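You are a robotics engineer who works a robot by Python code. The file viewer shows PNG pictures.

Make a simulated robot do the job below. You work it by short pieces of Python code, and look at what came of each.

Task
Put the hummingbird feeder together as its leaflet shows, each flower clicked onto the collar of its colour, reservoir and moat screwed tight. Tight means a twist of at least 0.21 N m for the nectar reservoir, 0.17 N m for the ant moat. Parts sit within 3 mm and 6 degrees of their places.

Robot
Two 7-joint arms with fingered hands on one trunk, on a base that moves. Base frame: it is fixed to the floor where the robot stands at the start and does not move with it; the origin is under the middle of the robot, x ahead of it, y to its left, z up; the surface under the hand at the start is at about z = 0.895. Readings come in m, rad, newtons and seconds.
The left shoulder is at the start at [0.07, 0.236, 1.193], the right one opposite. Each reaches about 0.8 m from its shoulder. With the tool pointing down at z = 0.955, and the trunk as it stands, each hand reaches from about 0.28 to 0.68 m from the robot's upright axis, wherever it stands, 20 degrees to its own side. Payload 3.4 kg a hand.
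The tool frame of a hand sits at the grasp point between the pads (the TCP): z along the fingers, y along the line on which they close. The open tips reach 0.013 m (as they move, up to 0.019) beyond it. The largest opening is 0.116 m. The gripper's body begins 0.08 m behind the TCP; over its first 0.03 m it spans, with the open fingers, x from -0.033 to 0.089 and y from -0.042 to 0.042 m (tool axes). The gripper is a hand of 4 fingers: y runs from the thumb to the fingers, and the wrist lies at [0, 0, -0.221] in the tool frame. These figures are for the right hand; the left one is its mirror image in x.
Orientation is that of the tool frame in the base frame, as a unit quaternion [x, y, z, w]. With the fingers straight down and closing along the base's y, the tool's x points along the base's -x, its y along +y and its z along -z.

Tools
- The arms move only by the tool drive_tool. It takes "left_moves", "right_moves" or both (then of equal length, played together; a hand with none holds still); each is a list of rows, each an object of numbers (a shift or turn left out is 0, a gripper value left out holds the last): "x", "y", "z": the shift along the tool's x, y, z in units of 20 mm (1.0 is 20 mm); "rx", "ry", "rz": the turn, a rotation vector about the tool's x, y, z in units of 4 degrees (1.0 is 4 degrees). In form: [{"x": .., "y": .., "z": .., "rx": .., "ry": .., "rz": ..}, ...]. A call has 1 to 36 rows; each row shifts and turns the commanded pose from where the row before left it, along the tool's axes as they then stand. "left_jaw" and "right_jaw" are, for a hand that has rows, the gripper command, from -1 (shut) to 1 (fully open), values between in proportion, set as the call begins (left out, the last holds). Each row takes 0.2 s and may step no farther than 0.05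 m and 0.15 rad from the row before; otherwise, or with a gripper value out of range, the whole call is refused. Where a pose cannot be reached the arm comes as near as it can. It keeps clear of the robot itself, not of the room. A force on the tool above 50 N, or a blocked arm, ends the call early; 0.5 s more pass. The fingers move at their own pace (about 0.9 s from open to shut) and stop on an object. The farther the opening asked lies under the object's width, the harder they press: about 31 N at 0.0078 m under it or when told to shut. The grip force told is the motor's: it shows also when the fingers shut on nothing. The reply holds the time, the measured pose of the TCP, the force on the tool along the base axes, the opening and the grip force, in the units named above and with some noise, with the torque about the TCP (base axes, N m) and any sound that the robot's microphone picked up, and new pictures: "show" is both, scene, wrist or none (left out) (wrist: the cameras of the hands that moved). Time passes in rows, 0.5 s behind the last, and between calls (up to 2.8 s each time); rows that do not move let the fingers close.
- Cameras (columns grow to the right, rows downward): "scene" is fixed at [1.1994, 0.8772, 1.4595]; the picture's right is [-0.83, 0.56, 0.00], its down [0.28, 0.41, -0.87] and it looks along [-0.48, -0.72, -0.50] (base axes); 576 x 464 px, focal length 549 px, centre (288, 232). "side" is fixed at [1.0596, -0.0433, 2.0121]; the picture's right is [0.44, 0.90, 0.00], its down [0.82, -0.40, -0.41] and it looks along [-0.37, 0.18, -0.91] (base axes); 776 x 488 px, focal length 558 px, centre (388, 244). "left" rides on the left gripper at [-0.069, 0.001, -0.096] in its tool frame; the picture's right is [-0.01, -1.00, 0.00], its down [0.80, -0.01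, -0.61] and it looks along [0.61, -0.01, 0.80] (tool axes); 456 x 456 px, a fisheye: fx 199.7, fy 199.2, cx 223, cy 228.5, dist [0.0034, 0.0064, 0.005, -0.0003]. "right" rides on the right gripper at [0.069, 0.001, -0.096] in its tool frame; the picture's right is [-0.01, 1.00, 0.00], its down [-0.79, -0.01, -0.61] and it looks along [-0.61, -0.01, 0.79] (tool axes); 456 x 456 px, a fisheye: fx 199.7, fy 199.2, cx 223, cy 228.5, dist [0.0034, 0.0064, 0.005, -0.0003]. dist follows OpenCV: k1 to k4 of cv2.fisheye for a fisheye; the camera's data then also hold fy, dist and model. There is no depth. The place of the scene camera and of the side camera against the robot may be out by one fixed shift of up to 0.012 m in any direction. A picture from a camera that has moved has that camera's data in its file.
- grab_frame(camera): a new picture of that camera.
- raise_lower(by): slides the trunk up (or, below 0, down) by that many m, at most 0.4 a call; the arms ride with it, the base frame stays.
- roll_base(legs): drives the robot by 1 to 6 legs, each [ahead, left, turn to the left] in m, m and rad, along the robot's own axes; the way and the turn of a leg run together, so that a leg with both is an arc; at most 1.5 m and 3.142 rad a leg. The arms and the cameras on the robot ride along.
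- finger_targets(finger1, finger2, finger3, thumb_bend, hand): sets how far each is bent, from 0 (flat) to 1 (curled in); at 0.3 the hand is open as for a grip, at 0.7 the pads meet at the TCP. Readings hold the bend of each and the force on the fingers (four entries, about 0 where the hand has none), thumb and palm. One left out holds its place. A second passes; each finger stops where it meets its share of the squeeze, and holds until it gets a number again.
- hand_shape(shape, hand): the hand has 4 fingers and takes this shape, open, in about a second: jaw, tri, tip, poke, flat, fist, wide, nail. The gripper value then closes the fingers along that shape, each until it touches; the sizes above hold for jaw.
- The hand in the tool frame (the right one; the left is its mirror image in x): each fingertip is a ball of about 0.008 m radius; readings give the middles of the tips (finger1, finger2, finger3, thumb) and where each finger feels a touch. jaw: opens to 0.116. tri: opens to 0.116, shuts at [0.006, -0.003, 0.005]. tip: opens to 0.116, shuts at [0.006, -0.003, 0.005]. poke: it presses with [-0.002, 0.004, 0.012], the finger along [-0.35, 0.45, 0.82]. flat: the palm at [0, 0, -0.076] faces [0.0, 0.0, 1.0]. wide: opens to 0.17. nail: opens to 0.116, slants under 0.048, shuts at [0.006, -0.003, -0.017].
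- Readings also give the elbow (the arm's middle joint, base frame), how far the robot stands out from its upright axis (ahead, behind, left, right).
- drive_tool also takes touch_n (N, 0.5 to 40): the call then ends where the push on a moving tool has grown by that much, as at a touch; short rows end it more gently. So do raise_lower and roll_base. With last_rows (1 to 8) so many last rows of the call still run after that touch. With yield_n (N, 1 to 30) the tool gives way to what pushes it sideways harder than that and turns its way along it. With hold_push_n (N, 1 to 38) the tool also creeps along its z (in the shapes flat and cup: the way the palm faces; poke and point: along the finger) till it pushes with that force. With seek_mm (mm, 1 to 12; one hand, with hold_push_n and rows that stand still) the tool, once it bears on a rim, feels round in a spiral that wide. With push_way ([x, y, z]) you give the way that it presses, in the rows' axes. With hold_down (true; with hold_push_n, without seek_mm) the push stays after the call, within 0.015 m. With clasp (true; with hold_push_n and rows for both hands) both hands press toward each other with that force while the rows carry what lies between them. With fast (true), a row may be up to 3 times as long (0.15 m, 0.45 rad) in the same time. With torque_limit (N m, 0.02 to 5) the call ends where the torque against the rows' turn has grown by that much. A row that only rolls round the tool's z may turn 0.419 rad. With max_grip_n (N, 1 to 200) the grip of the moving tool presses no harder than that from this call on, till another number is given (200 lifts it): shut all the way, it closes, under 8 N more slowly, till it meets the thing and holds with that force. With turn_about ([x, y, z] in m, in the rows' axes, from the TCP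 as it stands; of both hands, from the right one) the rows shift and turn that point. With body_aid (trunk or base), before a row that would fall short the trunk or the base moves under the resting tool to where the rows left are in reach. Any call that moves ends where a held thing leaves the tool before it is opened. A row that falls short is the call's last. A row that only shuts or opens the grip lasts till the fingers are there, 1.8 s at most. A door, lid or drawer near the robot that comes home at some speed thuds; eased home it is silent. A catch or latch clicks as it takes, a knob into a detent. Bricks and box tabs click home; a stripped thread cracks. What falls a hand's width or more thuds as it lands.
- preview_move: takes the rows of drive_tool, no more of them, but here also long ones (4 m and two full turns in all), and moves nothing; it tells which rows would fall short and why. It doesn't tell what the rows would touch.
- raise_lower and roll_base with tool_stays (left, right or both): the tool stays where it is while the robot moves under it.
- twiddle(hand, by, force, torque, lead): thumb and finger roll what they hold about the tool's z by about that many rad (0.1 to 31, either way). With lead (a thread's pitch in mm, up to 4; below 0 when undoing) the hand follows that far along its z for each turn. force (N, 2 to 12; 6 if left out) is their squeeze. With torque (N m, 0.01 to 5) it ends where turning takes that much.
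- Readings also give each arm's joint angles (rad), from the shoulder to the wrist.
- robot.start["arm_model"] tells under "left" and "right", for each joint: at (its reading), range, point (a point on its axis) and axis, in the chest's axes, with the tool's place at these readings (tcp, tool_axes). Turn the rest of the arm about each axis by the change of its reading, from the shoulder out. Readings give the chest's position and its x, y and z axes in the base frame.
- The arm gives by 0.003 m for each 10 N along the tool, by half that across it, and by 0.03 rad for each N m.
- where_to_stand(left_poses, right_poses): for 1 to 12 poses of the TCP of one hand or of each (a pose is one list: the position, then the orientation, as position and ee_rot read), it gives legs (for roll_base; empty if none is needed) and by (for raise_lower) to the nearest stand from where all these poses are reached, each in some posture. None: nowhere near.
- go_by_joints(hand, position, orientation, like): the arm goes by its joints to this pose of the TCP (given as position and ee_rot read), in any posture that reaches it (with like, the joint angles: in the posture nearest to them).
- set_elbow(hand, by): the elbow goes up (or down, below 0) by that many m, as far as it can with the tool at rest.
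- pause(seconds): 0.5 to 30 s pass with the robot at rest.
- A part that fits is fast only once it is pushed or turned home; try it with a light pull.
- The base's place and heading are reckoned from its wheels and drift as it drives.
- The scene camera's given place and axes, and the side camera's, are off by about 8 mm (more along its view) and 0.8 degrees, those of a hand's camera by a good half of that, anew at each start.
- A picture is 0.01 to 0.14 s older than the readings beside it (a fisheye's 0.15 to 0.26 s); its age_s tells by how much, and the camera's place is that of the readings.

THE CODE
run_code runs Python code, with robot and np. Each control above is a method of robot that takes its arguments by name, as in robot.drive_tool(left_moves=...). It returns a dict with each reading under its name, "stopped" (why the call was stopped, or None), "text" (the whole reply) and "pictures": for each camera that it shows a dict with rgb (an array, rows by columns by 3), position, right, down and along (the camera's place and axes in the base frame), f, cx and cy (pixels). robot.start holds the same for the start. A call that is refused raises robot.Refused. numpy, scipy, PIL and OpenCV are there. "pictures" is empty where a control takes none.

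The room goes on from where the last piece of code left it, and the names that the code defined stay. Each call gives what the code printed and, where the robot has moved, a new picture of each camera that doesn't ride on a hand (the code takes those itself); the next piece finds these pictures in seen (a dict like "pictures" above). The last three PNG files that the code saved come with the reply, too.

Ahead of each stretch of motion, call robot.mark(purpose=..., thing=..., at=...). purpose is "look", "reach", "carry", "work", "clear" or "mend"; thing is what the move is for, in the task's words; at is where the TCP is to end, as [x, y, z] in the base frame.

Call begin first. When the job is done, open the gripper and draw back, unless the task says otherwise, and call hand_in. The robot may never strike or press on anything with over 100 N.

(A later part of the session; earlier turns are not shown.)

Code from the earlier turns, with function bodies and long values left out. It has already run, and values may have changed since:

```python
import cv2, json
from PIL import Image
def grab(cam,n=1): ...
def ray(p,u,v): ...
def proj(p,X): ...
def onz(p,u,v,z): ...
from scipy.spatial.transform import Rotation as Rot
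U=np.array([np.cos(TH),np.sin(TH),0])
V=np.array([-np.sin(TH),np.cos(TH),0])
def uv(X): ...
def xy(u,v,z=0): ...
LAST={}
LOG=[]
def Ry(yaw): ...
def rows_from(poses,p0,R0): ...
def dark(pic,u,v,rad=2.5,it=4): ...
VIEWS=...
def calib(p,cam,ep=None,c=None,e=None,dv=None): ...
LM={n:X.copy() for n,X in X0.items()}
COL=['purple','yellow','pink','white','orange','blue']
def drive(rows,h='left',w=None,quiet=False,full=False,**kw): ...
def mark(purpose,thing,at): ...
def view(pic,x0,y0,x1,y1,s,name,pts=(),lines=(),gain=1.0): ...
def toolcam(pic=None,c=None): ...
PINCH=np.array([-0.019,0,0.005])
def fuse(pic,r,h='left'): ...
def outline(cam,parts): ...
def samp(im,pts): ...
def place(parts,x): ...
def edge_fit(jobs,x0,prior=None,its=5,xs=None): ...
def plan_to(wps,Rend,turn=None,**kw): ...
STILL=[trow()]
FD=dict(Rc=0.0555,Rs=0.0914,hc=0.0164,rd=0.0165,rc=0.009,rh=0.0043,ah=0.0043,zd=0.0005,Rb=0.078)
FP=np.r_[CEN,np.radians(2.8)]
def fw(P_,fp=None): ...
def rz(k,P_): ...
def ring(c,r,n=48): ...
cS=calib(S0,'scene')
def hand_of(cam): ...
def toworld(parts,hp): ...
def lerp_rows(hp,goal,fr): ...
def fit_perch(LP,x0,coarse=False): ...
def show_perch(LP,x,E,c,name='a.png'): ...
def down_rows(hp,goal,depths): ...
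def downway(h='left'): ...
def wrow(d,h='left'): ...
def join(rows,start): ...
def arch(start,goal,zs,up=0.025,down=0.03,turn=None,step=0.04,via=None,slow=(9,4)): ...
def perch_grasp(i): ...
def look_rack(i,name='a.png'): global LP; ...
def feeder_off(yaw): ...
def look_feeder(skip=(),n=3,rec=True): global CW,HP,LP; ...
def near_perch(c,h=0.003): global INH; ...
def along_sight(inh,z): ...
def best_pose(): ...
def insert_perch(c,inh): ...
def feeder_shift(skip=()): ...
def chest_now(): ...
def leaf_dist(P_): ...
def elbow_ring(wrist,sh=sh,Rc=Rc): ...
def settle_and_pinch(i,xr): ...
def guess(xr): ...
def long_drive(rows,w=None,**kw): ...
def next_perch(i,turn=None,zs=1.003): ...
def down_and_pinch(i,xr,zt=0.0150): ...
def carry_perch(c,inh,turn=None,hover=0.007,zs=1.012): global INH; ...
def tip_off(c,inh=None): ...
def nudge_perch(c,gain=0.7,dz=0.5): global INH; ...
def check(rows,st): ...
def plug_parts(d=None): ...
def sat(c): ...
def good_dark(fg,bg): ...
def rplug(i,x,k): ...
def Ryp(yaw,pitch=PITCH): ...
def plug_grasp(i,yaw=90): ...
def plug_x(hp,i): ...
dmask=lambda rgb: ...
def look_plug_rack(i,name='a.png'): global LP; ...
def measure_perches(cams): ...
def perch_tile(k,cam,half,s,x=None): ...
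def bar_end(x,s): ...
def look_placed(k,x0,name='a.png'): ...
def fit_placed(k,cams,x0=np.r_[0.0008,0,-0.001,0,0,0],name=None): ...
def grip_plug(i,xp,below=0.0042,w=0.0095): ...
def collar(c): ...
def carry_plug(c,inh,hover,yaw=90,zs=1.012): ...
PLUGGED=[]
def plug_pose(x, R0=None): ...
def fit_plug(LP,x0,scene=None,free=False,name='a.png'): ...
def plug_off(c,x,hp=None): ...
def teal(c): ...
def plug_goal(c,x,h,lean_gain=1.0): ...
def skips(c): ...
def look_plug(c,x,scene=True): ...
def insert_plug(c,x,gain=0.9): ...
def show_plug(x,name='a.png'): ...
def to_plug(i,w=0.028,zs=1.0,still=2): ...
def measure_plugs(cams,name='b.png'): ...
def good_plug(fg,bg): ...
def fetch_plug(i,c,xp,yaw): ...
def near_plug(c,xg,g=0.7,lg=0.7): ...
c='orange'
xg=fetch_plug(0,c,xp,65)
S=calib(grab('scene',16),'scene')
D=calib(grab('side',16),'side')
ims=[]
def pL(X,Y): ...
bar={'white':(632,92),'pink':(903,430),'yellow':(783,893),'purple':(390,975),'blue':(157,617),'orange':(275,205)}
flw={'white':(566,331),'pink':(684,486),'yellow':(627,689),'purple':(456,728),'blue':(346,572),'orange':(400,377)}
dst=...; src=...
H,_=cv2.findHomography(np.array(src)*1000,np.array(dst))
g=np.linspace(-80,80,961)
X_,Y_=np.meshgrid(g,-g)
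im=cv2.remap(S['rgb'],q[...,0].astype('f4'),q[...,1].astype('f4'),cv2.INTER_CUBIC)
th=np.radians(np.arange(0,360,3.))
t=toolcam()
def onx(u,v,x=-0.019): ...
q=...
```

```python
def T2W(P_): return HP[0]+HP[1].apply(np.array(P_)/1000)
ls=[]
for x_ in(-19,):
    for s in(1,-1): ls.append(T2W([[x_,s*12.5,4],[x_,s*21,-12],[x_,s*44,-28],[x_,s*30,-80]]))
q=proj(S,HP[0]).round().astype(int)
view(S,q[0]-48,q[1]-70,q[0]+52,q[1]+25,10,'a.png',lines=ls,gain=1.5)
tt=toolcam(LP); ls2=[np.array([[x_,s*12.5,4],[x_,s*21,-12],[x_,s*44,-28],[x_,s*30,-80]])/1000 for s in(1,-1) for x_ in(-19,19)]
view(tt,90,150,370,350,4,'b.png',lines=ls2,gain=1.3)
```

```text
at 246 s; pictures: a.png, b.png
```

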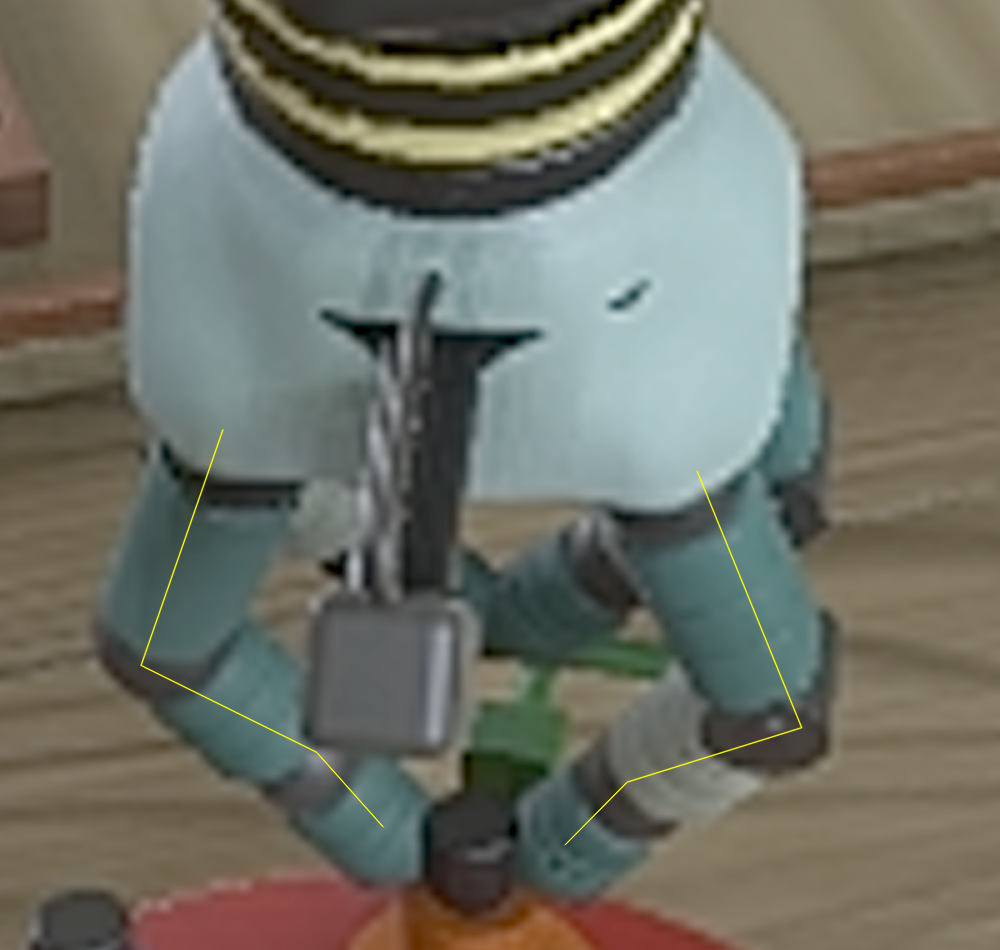

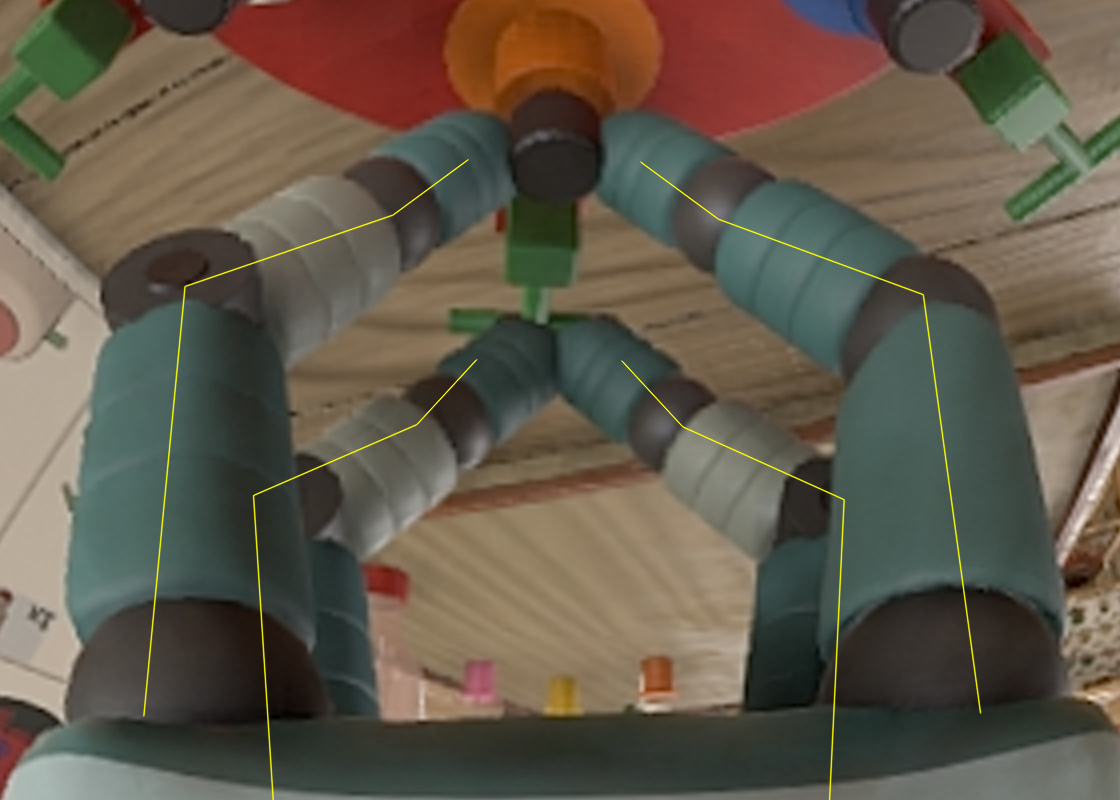

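```python
FLD=dict(rb=0.0130,H=0.0338,Rp=0.0118,rp=0.0062,tp=0.0025)
def flower_parts(d=None,ph=0.):
    """origin: middle of the skirt's lower rim; z down like the tool; ph: angle of a petal"""
    d=d or FLD; out=[np.vstack([ring([0,0,0],d['rb']),ring([0,0,-d['H']+d['tp']*.5],d['rb'])])]
    for k in range(5):
        a=ph+k*2*np.pi/5; c_=np.array([d['Rp']*np.cos(a),d['Rp']*np.sin(a),-d['H']])
        out.append(np.vstack([ring(c_,d['rp']-.0004,24),ring(c_+[0,0,d['tp']/2],d['rp'],24),ring(c_+[0,0,d['tp']],d['rp']-.0004,24)]))
    return out
def flower_world(p,az,d=None):   # p: the skirt's middle, az: a petal's azimuth in the table's axes (deg)
    return toworld(flower_parts(d),(np.asarray(p),Ry(az+180)))
def not_teal(fg,bg): return ~teal(bg)&~teal(fg)
FW={}
ims=[]
for k in COL:
    P_=LM['f_'+k]; th=np.radians(np.arange(0,360,5.)); z=0
    c0=samp(D['rgb'],proj(D,P_+0.008*np.c_[np.cos(th),np.sin(th),0*th])).mean(0)
    for r_ in(.0145,.016):
        v_=-np.linalg.norm(samp(D['rgb'],proj(D,P_+r_*(np.outer(np.cos(th),U)+np.outer(np.sin(th),V))))-c0,axis=1); z+=(v_*np.exp(5j*th)).mean()
    FW[k]=np.r_[P_-[0,0,FLD['H']],np.angle(z)/5]
def allfit():
    keys=list(FLD); x0=np.r_[np.concatenate([FW[k][[0,1,3]] for k in COL]),[FLD[k] for k in keys]]
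    def pf(i): return lambda x:flower_world(np.r_[x[3*i:3*i+2],0.9388-x[19]],np.degrees(x[3*i+2]),dict(zip(keys,x[18:])))
    jobs=[(cam,pf(i),None) for i in range(6) for cam in(D,cS)]
    x,E,med,sd=edge_fit(jobs,x0,prior=lambda x:np.r_[(x[18:]-x0[18:])/0.002],its=3,xs=np.r_[[1e-3,1e-3,.05]*6,[1e-3]*5])
    print(med,dict(zip(keys,(x[18:]*1000).round(2))))
    for i,k in enumerate(COL): FW[k]=np.r_[x[3*i:3*i+2],0.9388-x[19],x[3*i+2]]; print(k,uv(FW[k][:3]).round(4),np.degrees(FW[k][3]).round(1))
    FLD.update(zip(keys,x[18:]))
allfit()
for k in COL:
    row=[]
    for cam,h in((cS,18),(D,18)):
        q=proj(cam,FW[k][:3]+[0,0,0.02]).round().astype(int); row.append(view(cam,q[0]-h,q[1]-h,q[0]+h,q[1]+h,8,None,gain=1.2,lines=outline(cam,flower_world(FW[k][:3],np.degrees(FW[k][3])))))
    ims.append(np.vstack(row))
Image.fromarray(np.hstack(ims)).save('b.png')
```

```text
0.12007987865786163 {'rb': np.float64(12.65), 'H': np.float64(32.48), 'Rp': np.float64(11.59), 'rp': np.float64(7.1), 'tp': np.float64(3.16)}
purple [0.3257 0.2669 0.9063] 18.7
yellow [0.406  0.0182 0.9063] -36.2
pink [0.3658 0.1099 0.9063] 31.5
white [0.4888 0.0004 0.9063] 19.9
orange [0.5119 0.0644 0.9063] 22.2
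blue [ 0.64   -0.1204  0.9063] -25.4
at 246 s; pictures: b.png
```

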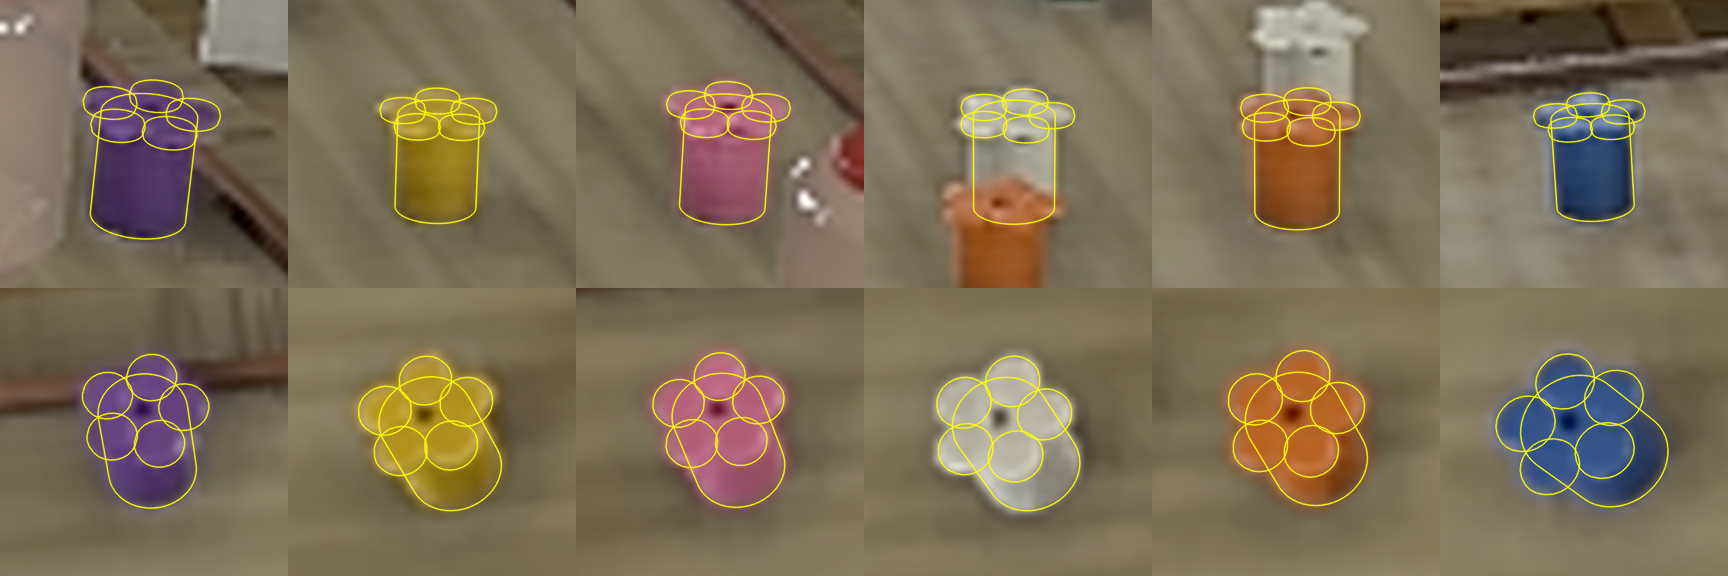

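```python
PETAL=62.7
def hand_balls(tn,tf,tn2=None):
    """balls along the four fingers (tool frame, m); tn, tf: half distance of the near and far tips' middles"""
    B_=[]
    for x_,t_ in((-19,tn),(19,tf)):
        k=(t_-12.5)/10
        a=np.array([x_,t_,4.5]); b=np.array([x_,t_+9.5-1.3*k,-10.2]); c_=np.array([x_,t_+26.5-3.5*k,-33.5-k])
        for s in(1,-1):
            for f_ in np.linspace(0,1,6): B_.append(np.r_[(a+(b-a)*f_)*[1,s,1],8.2])
            for f_ in np.linspace(0.1,1,8): B_.append(np.r_[(b+(c_-b)*f_)*[1,s,1],8.5+1.2*f_])
    return np.array(B_)/1000
def d_cyl(P_,c_,r_,z0,z1):
    dr=np.hypot(*(P_[:,:2]-c_[:2]).T)-r_; dz=np.maximum(z0-P_[:,2],P_[:,2]-z1)
    return np.where((dr>0)|(dz>0),np.hypot(np.maximum(dr,0),np.maximum(dz,0)),np.maximum(dr,dz))
def d_flower(P_,p,az,body=True):
    ds=[d_cyl(P_,p,FLD['rb'],p[2],p[2]+FLD['H'])] if body else []
    for k in range(5):
        a=np.radians(az+72*k); ds.append(d_cyl(P_,p+0.0116*(U*np.cos(a)+V*np.sin(a)),0.0068,p[2]+FLD['H']-.003,p[2]+FLD['H']))
    return np.min(ds,0)
def seat(c): return fw(rz(COL.index(c),[FD['Rc'],0,0.0]))
def feeder_clear(P_,rad,have,own):
    out={}
    for k in COL:
        if k==own: continue
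        out[k]=d_flower(P_,seat(k),PETAL) if k in have else np.minimum(d_cyl(P_,seat(k),.0096,.94,.962),d_cyl(P_,seat(k),.0075,.94,.9725))
    out['neck']=d_cyl(P_,FP[:3],.0115,.94,.9586); out['top']=d_cyl(P_,FP[:3],.078,.9,.9456)
    out['perch']=np.min([d_cyl(P_,fw(rz(k,[r_,0,0])),w_,.94,.9615) for k in range(6) for r_,w_ in((.0915,.0095),(.105,.004),(.115,.004),(.125,.012))],0)
    o={k:(v-rad).min()*1000 for k,v in out.items()}; k=min(o,key=o.get); return round(o[k],1),k
GH=0.0155   # pinch height over the skirt's rim
def at_seat(c,yaw,pitch,have):
    R=Ryp(yaw,pitch); p=seat(c)+[0,0,GH]-R.apply(PINCH); res=[]
    for tn,tf in((18.5,16),(27.5,27.5)):
        B_=hand_balls(tn,tf); res.append(min(feeder_clear(p+[0,0,dz]+R.apply(B_[:,:3]),B_[:,3],have,c) for dz in(0,.005,.01,.015)))
    return res
for order in (['yellow','pink','white','orange','blue','purple'],['orange','white','pink','yellow','blue','purple']):
    print(order)
    for i,c_ in enumerate(order):
        print(c_,' | '.join(f"{yw:.0f}:{min(at_seat(c_,yw,15,order[:i]))[0]}{min(at_seat(c_,yw,15,order[:i]))[1][:2]}" for yw in 62.7+36*np.arange(-4,6)))
```

```text
['yellow', 'pink', 'white', 'orange', 'blue', 'purple']
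yellow -81:1.7pe | -45:-4.7pe | -9:-5.0pe | 27:-0.5pi | 63:4.2pi | 99:-0.6pu | 135:-5.0pe | 171:-4.8pe | 207:1.7pe | 243:3.7pe
pink -81:-6.1ye | -45:1.7pe | -9:2.2pe | 27:-8.1pe | 63:-1.4ye | 99:-5.7wh | 135:-9.5ye | 171:-6.1ye | 207:-9.4ye | 243:-7.4ye
white -81:-10.8pi | -45:0.4pi | -9:-5.2pi | 27:1.7pe | 63:0.7pe | 99:-8.1pe | 135:-5.2pi | 171:-2.9or | 207:-10.9pi | 243:-1.6pi
orange -81:-9.5wh | -45:-6.1wh | -9:-9.5wh | 27:-3.8wh | 63:-1.4wh | 99:1.7pe | 135:-4.7pe | 171:-5.0pe | 207:-6.1wh | 243:-7.4wh
blue -81:-5.7pu | -45:-9.5or | -9:-7.3or | 27:-9.5or | 63:-4.6or | 99:-7.1or | 135:1.7pe | 171:2.2pe | 207:-8.1pe | 243:-0.1or
purple -81:-9.5ye | -45:-6.1ye | -9:-9.5ye | 27:-10.9bl | 63:-1.4ye | 99:-10.8bl | 135:0.7bl | 171:-4.9bl | 207:-6.1ye | 243:-7.4ye
['orange', 'white', 'pink', 'yellow', 'blue', 'purple']
orange -81:-0.6wh | -45:-5.0pe | -9:-4.8pe | 27:1.7pe | 63:3.7pe | 99:1.7pe | 135:-4.7pe | 171:-5.0pe | 207:-0.5bl | 243:4.2bl
white -81:-8.1pe | -45:2.2pe | -9:1.7pe | 27:-7.1or | 63:-4.6or | 99:-9.5or | 135:-7.3or | 171:-9.5or | 207:-5.7pi | 243:-0.2or
pink -81:1.7pe | -45:-4.9wh | -9:0.8wh | 27:-10.9wh | 63:-0.1pe | 99:-10.8wh | 135:-2.9ye | 171:-4.9wh | 207:-8.1pe | 243:0.6pe
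yellow -81:-5.0pi | -45:-9.5pi | -9:-7.3pi | 27:-9.5pi | 63:-4.6pi | 99:-7.1pi | 135:-5.0pe | 171:-4.8pe | 207:1.7pe | 243:-0.1pi
blue -81:-5.7pu | -45:-9.5or | -9:-7.3or | 27:-9.5or | 63:-4.6or | 99:-7.1or | 135:1.7pe | 171:2.2pe | 207:-8.1pe | 243:-0.1or
purple -81:-9.5ye | -45:-6.1ye | -9:-9.5ye | 27:-10.9bl | 63:-1.4ye | 99:-10.8bl | 135:0.7bl | 171:-4.9bl | 207:-6.1ye | 243:-7.4ye
at 246 s; pictures: none, as the robot has not moved
```

```python
def own_clear(pitch,gh,ph,t_=18.5):
    R=Ryp(0,pitch); p=np.array([0,0,gh])-R.apply(PINCH); B_=hand_balls(t_,16)[:28]
    return round(float((d_flower(p+R.apply(B_[:,:3]),np.zeros(3),ph,body=False)-B_[:,3]).min()*1000),1)
for pitch in(15,22,30):
    for gh in(.0155,.018): print(pitch,gh,{ph:own_clear(pitch,gh,ph) for ph in(0,9,18,27,36)})
order=['yellow','pink','white','orange','blue','purple']
for pitch,GH in((22,.016),(30,.017)):
    print('pitch',pitch)
    for i,c_ in enumerate(order):
        print(c_,' | '.join(f"{yw:.0f}:{min(at_seat(c_,yw,pitch,order[:i]))[0]}{min(at_seat(c_,yw,pitch,order[:i]))[1][:2]}" for yw in 62.7+18*np.arange(-8,10)))
```

```text
15 0.0155 {0: -0.4, 9: -0.8, 18: -0.7, 27: -0.3, 36: 0.6}
15 0.018 {0: -1.7, 9: -2.2, 18: -2.1, 27: -1.5, 36: -0.7}
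22 0.0155 {0: -0.2, 9: -0.5, 18: -0.3, 27: 0.3, 36: 1.2}
22 0.018 {0: -1.7, 9: -1.9, 18: -1.7, 27: -1.0, 36: -0.2}
30 0.0155 {0: 0.2, 9: 0.1, 18: 0.4, 27: 1.0, 36: 2.0}
30 0.018 {0: -1.3, 9: -1.5, 18: -1.1, 27: -0.5, 36: 0.3}
pitch 22
yellow -81:6.6pe | -63:3.6pe | -45:-4.6pe | -27:-7.6pe | -9:-5.0pe | 9:2.5pe | 27:1.7pi | 45:-2.5pi | 63:6.1pi | 81:-2.5pu | 99:1.6pu | 117:2.6pe | 135:-5.0pe | 153:-7.6pe | 171:-4.7pe | 189:3.6pe | 207:6.6pe | 225:3.8pu
pink -81:-7.0ye | -63:-4.5ye | -45:2.6ye | -27:5.4wh | -9:6.5pe | 9:-2.0pe | 27:-7.6pe | 45:-7.1pe | 63:-3.5ye | 81:-6.5ye | 99:-3.5ye | 117:-0.6ye | 135:-9.4ye | 153:-9.4ye | 171:-4.6ye | 189:-3.5ye | 207:-8.5ye | 225:-9.2ye
white -81:-9.5pi | -63:-8.6pi | -45:2.0pi | -27:-5.6pi | -9:-5.7pi | 9:-0.8pi | 27:4.1or | 45:6.6pe | 63:0.7pe | 81:-6.9pe | 99:-7.6pe | 117:-2.8pe | 135:-5.7pi | 153:-5.6pi | 171:-0.6or | 189:-8.6pi | 207:-9.5pi | 225:-6.6pi
orange -81:-8.6wh | -63:-3.6wh | -45:-5.0pe | -27:-9.4wh | -9:-9.4wh | 9:-0.6wh | 27:-3.5wh | 45:-6.5wh | 63:-3.6wh | 81:3.8bl | 99:6.6pe | 117:3.6pe | 135:-4.6pe | 153:-7.6pe | 171:-5.0pe | 189:-4.5wh | 207:-7.0wh | 225:-2.5bl
blue -81:-3.5or | -63:-2.2or | -45:-8.5or | -27:-9.4or | -9:-6.0or | 9:-2.8pe | 27:-8.5or | 45:-9.4or | 63:-2.7or | 81:0.2or | 99:-6.3or | 117:-5.4or | 135:4.4pu | 153:5.4pu | 171:6.5pe | 189:-2.0pe | 207:-7.6pe | 225:-7.1pe
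purple -81:-8.6ye | -63:-3.6ye | -45:-6.5bl | -27:-9.4ye | -9:-9.4ye | 9:-6.0bl | 27:-9.5bl | 45:-7.7bl | 63:-3.6ye | 81:-7.7bl | 99:-9.5bl | 117:-6.0bl | 135:2.2bl | 153:-5.2bl | 171:-6.5bl | 189:-4.5ye | 207:-7.0ye | 225:-1.1ye
pitch 30
yellow -81:8.7pi | -63:3.7pe | -45:-4.3pe | -27:-6.6pe | -9:-4.7pe | 9:2.4pe | 27:4.3pu | 45:2.9pi | 63:8.6pi | 81:2.9pu | 99:4.3pi | 117:2.4pe | 135:-4.7pe | 153:-6.6pe | 171:-4.3pe | 189:3.7pe | 207:8.8pu | 225:3.3pu
pink -81:-7.4ye | -63:-5.2ye | -45:-0.2ye | -27:6.1wh | -9:6.6pe | 9:-1.8pe | 27:-6.6pe | 45:-6.4pe | 63:-5.6ye | 81:-5.8ye | 99:-2.5ye | 117:1.1ye | 135:-4.3ye | 153:-4.3ye | 171:-1.1ye | 189:-2.6pe | 207:-6.6pe | 225:-6.2pe
white -81:-6.6pe | -63:-4.3pi | -45:3.5pi | -27:-5.4pi | -9:-5.7pi | 9:-3.2pi | 27:4.3or | 45:9.3to | 63:0.9pe | 81:-6.2pe | 99:-6.6pe | 117:-3.2pi | 135:-5.7pi | 153:-5.4pi | 171:3.6pi | 189:-4.3pi | 207:-4.3pi | 225:-2.8pi
orange -81:-4.0wh | -63:-0.5wh | -45:-4.7pe | -27:-6.6pe | -9:-4.3pe | 9:1.0wh | 27:-2.5wh | 45:-5.8wh | 63:-5.6wh | 81:3.3bl | 99:8.7bl | 117:3.7pe | 135:-4.3pe | 153:-6.6pe | 171:-4.7pe | 189:-5.2wh | 207:-7.4wh | 225:0.7wh
blue -81:-1.8or | -63:0.4or | -45:-3.9or | -27:-4.3or | -9:-2.3or | 9:-2.6pe | 27:-6.6pe | 45:-6.2pe | 63:-1.0or | 81:1.6or | 99:-5.0or | 117:-6.8or | 135:1.7or | 153:6.1pu | 171:6.6pe | 189:-1.8pe | 207:-6.6pe | 225:-6.4pe
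purple -81:-6.6pe | -63:-2.6pe | -45:-8.1bl | -27:-4.3ye | -9:-4.3ye | 9:-2.7bl | 27:-4.3bl | 45:-5.8ye | 63:-5.6ye | 81:-6.4pe | 99:-6.6pe | 117:-2.7bl | 135:4.5bl | 153:-3.7bl | 171:-8.1bl | 189:-5.2ye | 207:-7.4ye | 225:0.7ye
at 246 s; pictures: none, as the robot has not moved
```

```python
GH=0.0155; FPITCH=24
PLACE={'yellow':62.7,'pink':-9.3,'white':35.7,'orange':98.7,'blue':144,'purple':134.7}
for i,c_ in enumerate(order): print(c_,at_seat(c_,PLACE[c_],FPITCH,order[:i]),own_clear(FPITCH,GH,PETAL-PLACE[c_]))
def grasp_yaw(c,near):
    y=np.degrees(FW[c][3])-(PETAL-PLACE[c]); return y+72*round((near-y)/72)
def flower_grasp(c,near,pitch=None):
    R=Ryp(grasp_yaw(c,near),pitch or FPITCH); return FW[c][:3]+[0,0,GH]-R.apply(PINCH),R
def sweep(start,goal,vias,up=0.025,down=0.02,turn=None,step=0.04,slow=(9,4)):
    """straight up, through the via points, straight down"""
    p0,R0=start; p1,R1=goal
    ups=[a for a in (0.004,0.012,0.025,0.04,0.06) if a<up-1e-6]+[up]
    a=rows_from([(p0+[0,0,d],R0) for d in ups],p0,R0); s=(p0+[0,0,up],R0); e=p1+[0,0,down]
    b=plan_to(list(vias)+[e],R1,turn=turn,start=s,step=step)
    ds=[a_/1000 for a_ in (45,30,18,)+tuple(slow) if a_/1000<down-0.004]+[0.0]
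    return a+b+rows_from([(p1+[0,0,d],R1) for d in ds],e,R1)
def path_clear(rows,st,tn=33,held=False,have=()):
    out=[]; B_=hand_balls(tn,tn)
    B_=np.vstack([B_,[[-.069,0,-.096,.028],[0,0,-.11,.055],[0,0,-.16,.05],[0,0,-.221,.07]]])
    if held:
        ax=Rot.from_euler('y',-FPITCH,degrees=True).apply([0,0,1]); B_=np.vstack([B_,[np.r_[PINCH+ax*.006,.0165],np.r_[PINCH-ax*.014,.019]]])
    for k in range(1,len(rows)+1):
        p,R=join(rows[:k],st); P_=p+R.apply(B_[:,:3])
        res=(d_cyl(P_,LM['stud'],.03,.9,1.048)-B_[:,3]).min()*1000
        fl=min([(d_flower(P_,FW[c_][:3],np.degrees(FW[c_][3]))-B_[:,3]).min()*1000 for c_ in COL if c_ not in have]+[999])
        out.append((round(res),round(fl),round(feeder_clear(P_,B_[:,3],[h for h in have if h!=held],held)[0])))
    print('clearance (reservoir, tray flowers, feeder):',out)
r=drive([wrow([0,0,-1.1]),wrow([0,0,-0.8])])
assert r['stopped'] is None and np.linalg.norm(r['left_contact_force'])<6
PLUGGED.append(c); DONE=[]
c='yellow'; g=flower_grasp(c,36); hv=(g[0]+[0,0,0.034],g[1]); st=best_pose()
rows=STILL*2+sweep(st,hv,[xy(0.655,0.60,1.02),xy(0.60,0.34,1.025),xy(0.44,0.07,1.005)],up=0.022,down=0.016)+STILL*2
print(len(rows),grasp_yaw(c,36)); check(rows+[wrow([0,0,-1])],st); path_clear(rows,st)
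```

```text
yellow [(np.float64(7.8), 'top'), (np.float64(6.2), 'pink')] -0.2
pink [(np.float64(7.8), 'perch'), (np.float64(6.5), 'perch')] -0.2
white [(np.float64(7.3), 'perch'), (np.float64(6.4), 'orange')] 0.4
orange [(np.float64(7.3), 'perch'), (np.float64(7.3), 'perch')] 1.4
blue [(np.float64(7.3), 'perch'), (np.float64(3.4), 'purple')] -0.3
purple [(np.float64(7.7), 'perch'), (np.float64(2.4), 'blue')] -0.2
t=246.3 stop=None uv=[0.6597 0.6456 0.9779] yaw=65.2 tilt=14.9 F=[-0.1, -0.2, 0.2] T=[-0.02, -0.03, 0.02] w=0.0096 gf=8.4 ff=[7.0, 0.0, 0.1, 0.0, 7.1, 0.0]
   q [1.74, 2.367, -1.902, 1.581, -1.454, 1.466, -0.41] elbow [0.385 0.684 1.26 ] chest z 1.298
    {'left_touch': [[-0.0199, 0.0075, 0.004], None, None, [-0.0205, -0.0069, 0.0031]], "left joints allow a turn about the tool's z of": [2.443, -3.491]}
30 35.83976537565442
clearance (reservoir, tray flowers, feeder): [(312, 454, 12), (312, 454, 12), (312, 455, 14), (312, 456, 17), (312, 457, 22), (299, 446, 29), (272, 422, 42), (240, 391, 43), (209, 362, 55), (180, 334, 82), (154, 308, 115), (130, 282, 144), (108, 258, 168), (90, 236, 194), (78, 210, 223), (75, 174, 253), (80, 140, 284), (88, 109, 316), (102, 85, 348), (124, 66, 382), (150, 52, 415), (178, 50, 450), (200, 46, 483), (219, 32, 508), (226, 29, 520), (223, 22, 519), (221, 18, 518), (219, 15, 518), (219, 15, 518), (219, 15, 518)]
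at 246 s; pictures: scene, side
```

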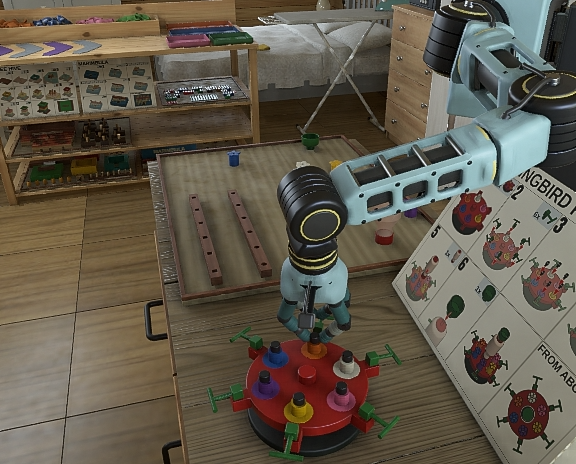

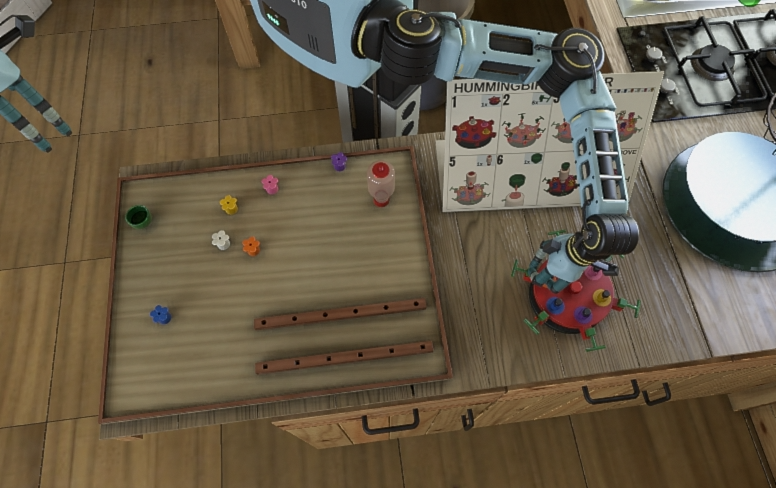

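```python
mark('reach','yellow flower',g[0]); long_drive(rows,w=0.05)
def fl_pose(x,pitch=None):   # x: position of the skirt's middle, two tilts, petal phase (tool frame)
    return np.r_[x[:3],(Rot.from_euler('y',-(pitch or FPITCH),degrees=True)*Rot.from_rotvec([x[3],x[4],0])*Rot.from_euler('z',x[5])).as_rotvec()]
def fl_x(hp,p,az):
    R=Rot.from_euler('y',FPITCH,degrees=True)*hp[1].inv()*Ry(az+180); ax=R.apply([0,0,1]); w=np.cross([0,0,1],ax); w*=np.arcsin(np.linalg.norm(w))/max(np.linalg.norm(w),1e-9)
    ph=(Rot.from_rotvec(w).inv()*R).as_rotvec()[2]; return np.r_[hp[1].inv().apply(p-hp[0]),w[:2],ph]
LP=grab('left',3); t=toolcam(LP); hp=hand_of(calib(fuse(LP,LAST),'left')); x0=fl_x(hp,FW[c][:3],np.degrees(FW[c][3])); print(x0)
view(t,150,90,300,240,7,'a.png',lines=outline(t,place(flower_parts(),fl_pose(x0))),gain=1.3)
measure_plugs([calib(grab('scene',6),'scene'),calib(grab('side',6),'side')])
```

```text
t=254.0 stop=None uv=[0.3971 0.0093 0.9674] yaw=36.1 tilt=24.0 F=[0.3, 0.2, 1.2] T=[-0.02, -0.01, 0.0] w=0.0496 gf=0.0 ff=[0.1, 0.0, 0.1, 0.1, 0.0, 0.1]
   q [1.536, 0.531, -1.927, 1.866, -1.534, 0.833, 1.141] elbow [0.605 0.313 1.279] chest z 1.2966
    {'left_mean force': [-0.02, 0.18, -0.03], 'right_mean force': [0.05, 0.18, 0.12], "left joints allow a turn about the tool's z of": [4.014, -1.92]}
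[-0.0364  0.0018  0.0513  0.0019 -0.0004 -1.8815]
blue head underside (mm, down +) [ 0.51 -0.28  0.31] [38, 26]
purple head underside (mm, down +) [-0.45  0.08  0.39] [41, 26]
yellow head underside (mm, down +) [0.48 0.23 0.7 ] [40, 26]
pink head underside (mm, down +) [-0.2   0.2   0.76] [43, 26]
white head underside (mm, down +) [ 0.86 -0.91  0.88] [39, 25]
orange head underside (mm, down +) [0.93 0.24 0.02] [36, 25]
at 254 s; pictures: scene, side, a.png, b.png
```

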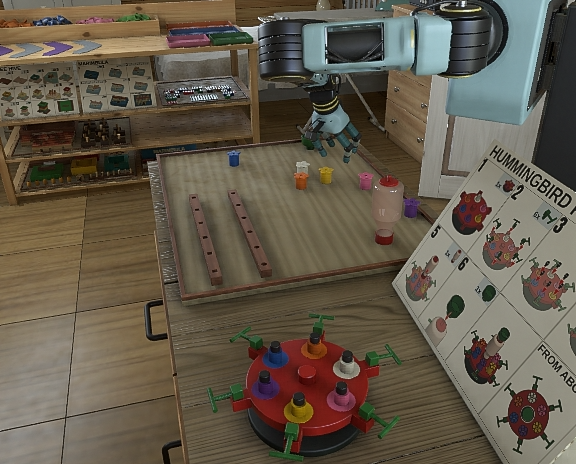

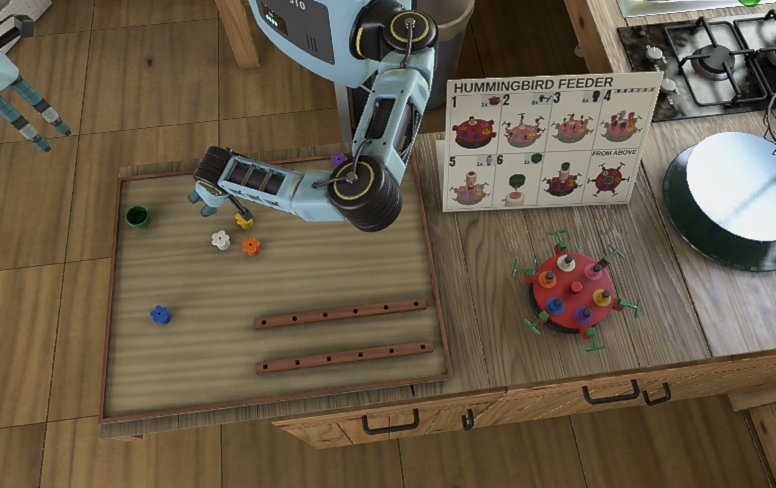

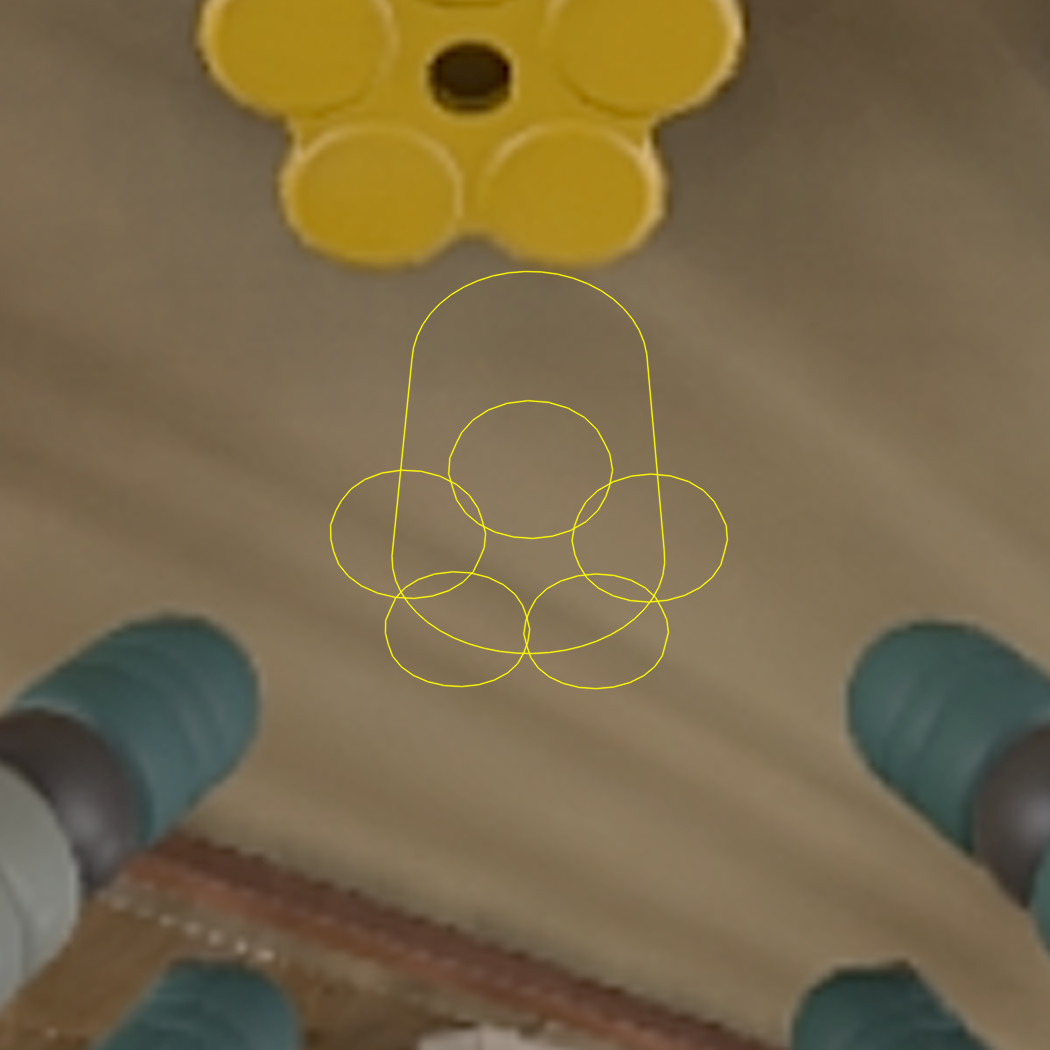

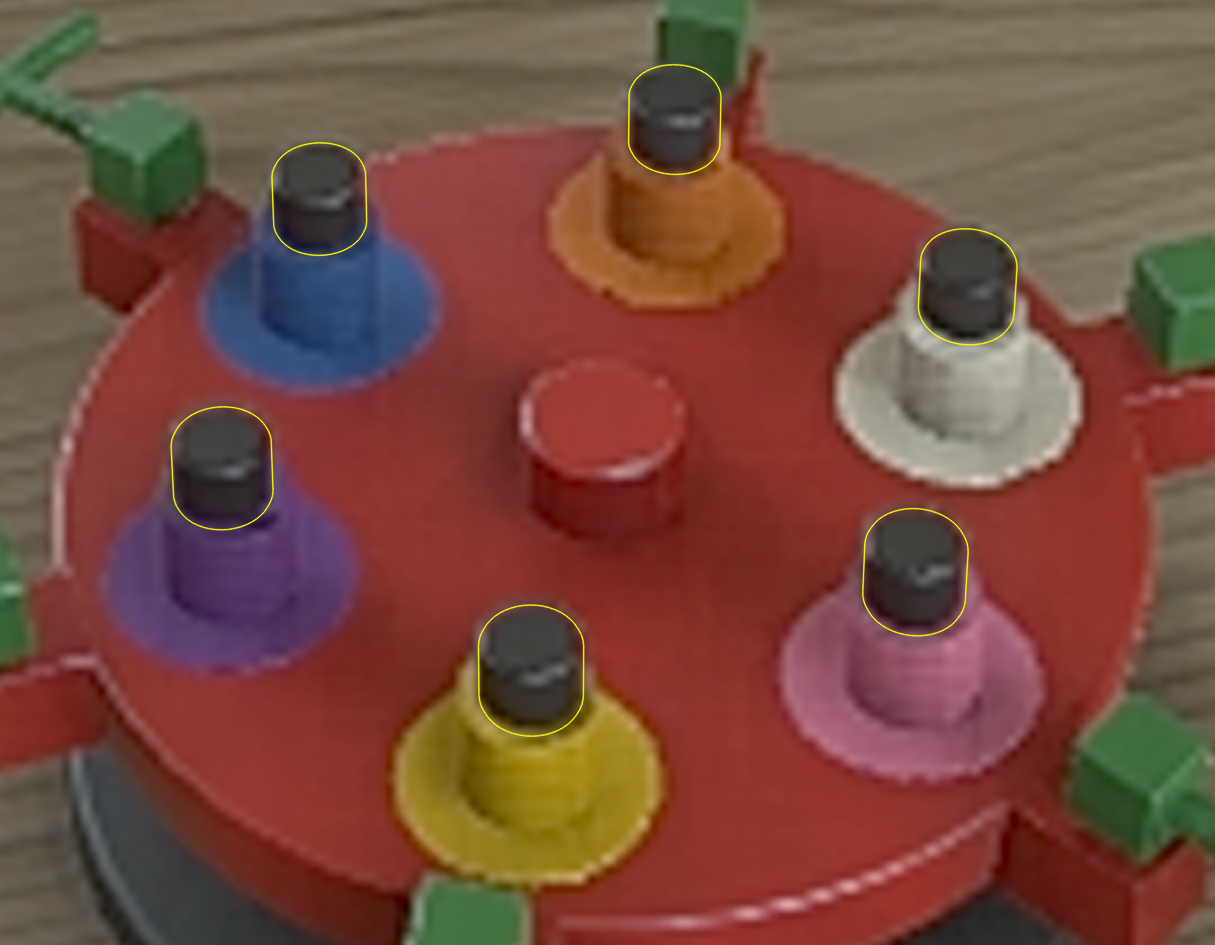

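```python
S=calib(grab('scene',8),'scene'); D=calib(grab('side',8),'side')
def diffpic(A_,B_): return np.clip(np.abs(A_['rgb'].astype(float)-B_['rgb']*(A_['rgb'].mean()/B_['rgb'].mean()))*3,0,255).astype('u1')
Image.fromarray(np.vstack([view(D,110,140,450,340,4,None,lines=[l for k in COL for l in outline(D,flower_world(FW[k][:3],np.degrees(FW[k][3])))]),view(S,200,110,470,260,1360/270,None,lines=[l for k in COL for l in outline(S,flower_world(FW[k][:3],np.degrees(FW[k][3])))])[:,:1360]])).save('b.png')
Lc=calib(fuse(LP,LAST),'left'); view(Lc,0,0,456,456,2.2,'a.png',lines=[l for k in COL for l in outline(Lc,flower_world(FW[k][:3],np.degrees(FW[k][3])))])
hq=dark(LP,150+470/7,90+75/7,rad=5); print(hq); P_=onz(Lc,hq[0],hq[1],0.9375); print(uv(P_),uv(P_-FW['yellow'][:3]))
print(LOG[-1].keys()); print(LAST['text'][-400:])
```

```text
(np.float64(216.8101933693947), np.float64(100.13058256169512))
[0.4435 0.0511 0.9375] [0.0375 0.0329 0.0312]
dict_keys(['stopped', 'text', 'time', 'left_position', 'left_ee_rot', 'left_contact_force', 'left_mean force', 'left_wrist_torque', 'left_grip_width', 'left_gripper_force', 'left_shape', 'left_bend', 'left_finger forces', 'left_fingertips', 'left_joint angles', 'left_elbow', 'right_position', 'right_ee_rot', 'right_contact_force', 'right_mean force', 'right_wrist_torque', 'right_grip_width', 'right_gripper_force', 'right_shape', 'right_bend', 'right_finger forces', 'right_fingertips', 'right_joint angles', 'right_elbow', "left joints allow a turn about the tool's z of", 'trunk travel left (down, up)', 'robot x, y, heading', 'stands out', 'chest position', 'chest axes'])
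-1.485, 0.737, -1.382, 1.998, 2.192]
right_elbow: [0.1147, -0.1495, 1.4142]
left joints allow a turn about the tool's z of: [4.014, -1.92]
trunk travel left (down, up): [-0.803, 0.137]
robot x, y, heading: [0.2263, 0.2413, -1.159]
stands out: [0.61, 0.263, 0.418, 0.322]
chest position: [0.2267, 0.2397, 1.2966]
chest axes: [[0.3967, -0.918, -0.0033], [0.918, 0.3967, -0.0001], [0.0014, -0.003, 1.0]]
at 254 s; pictures: b.png, a.png
```

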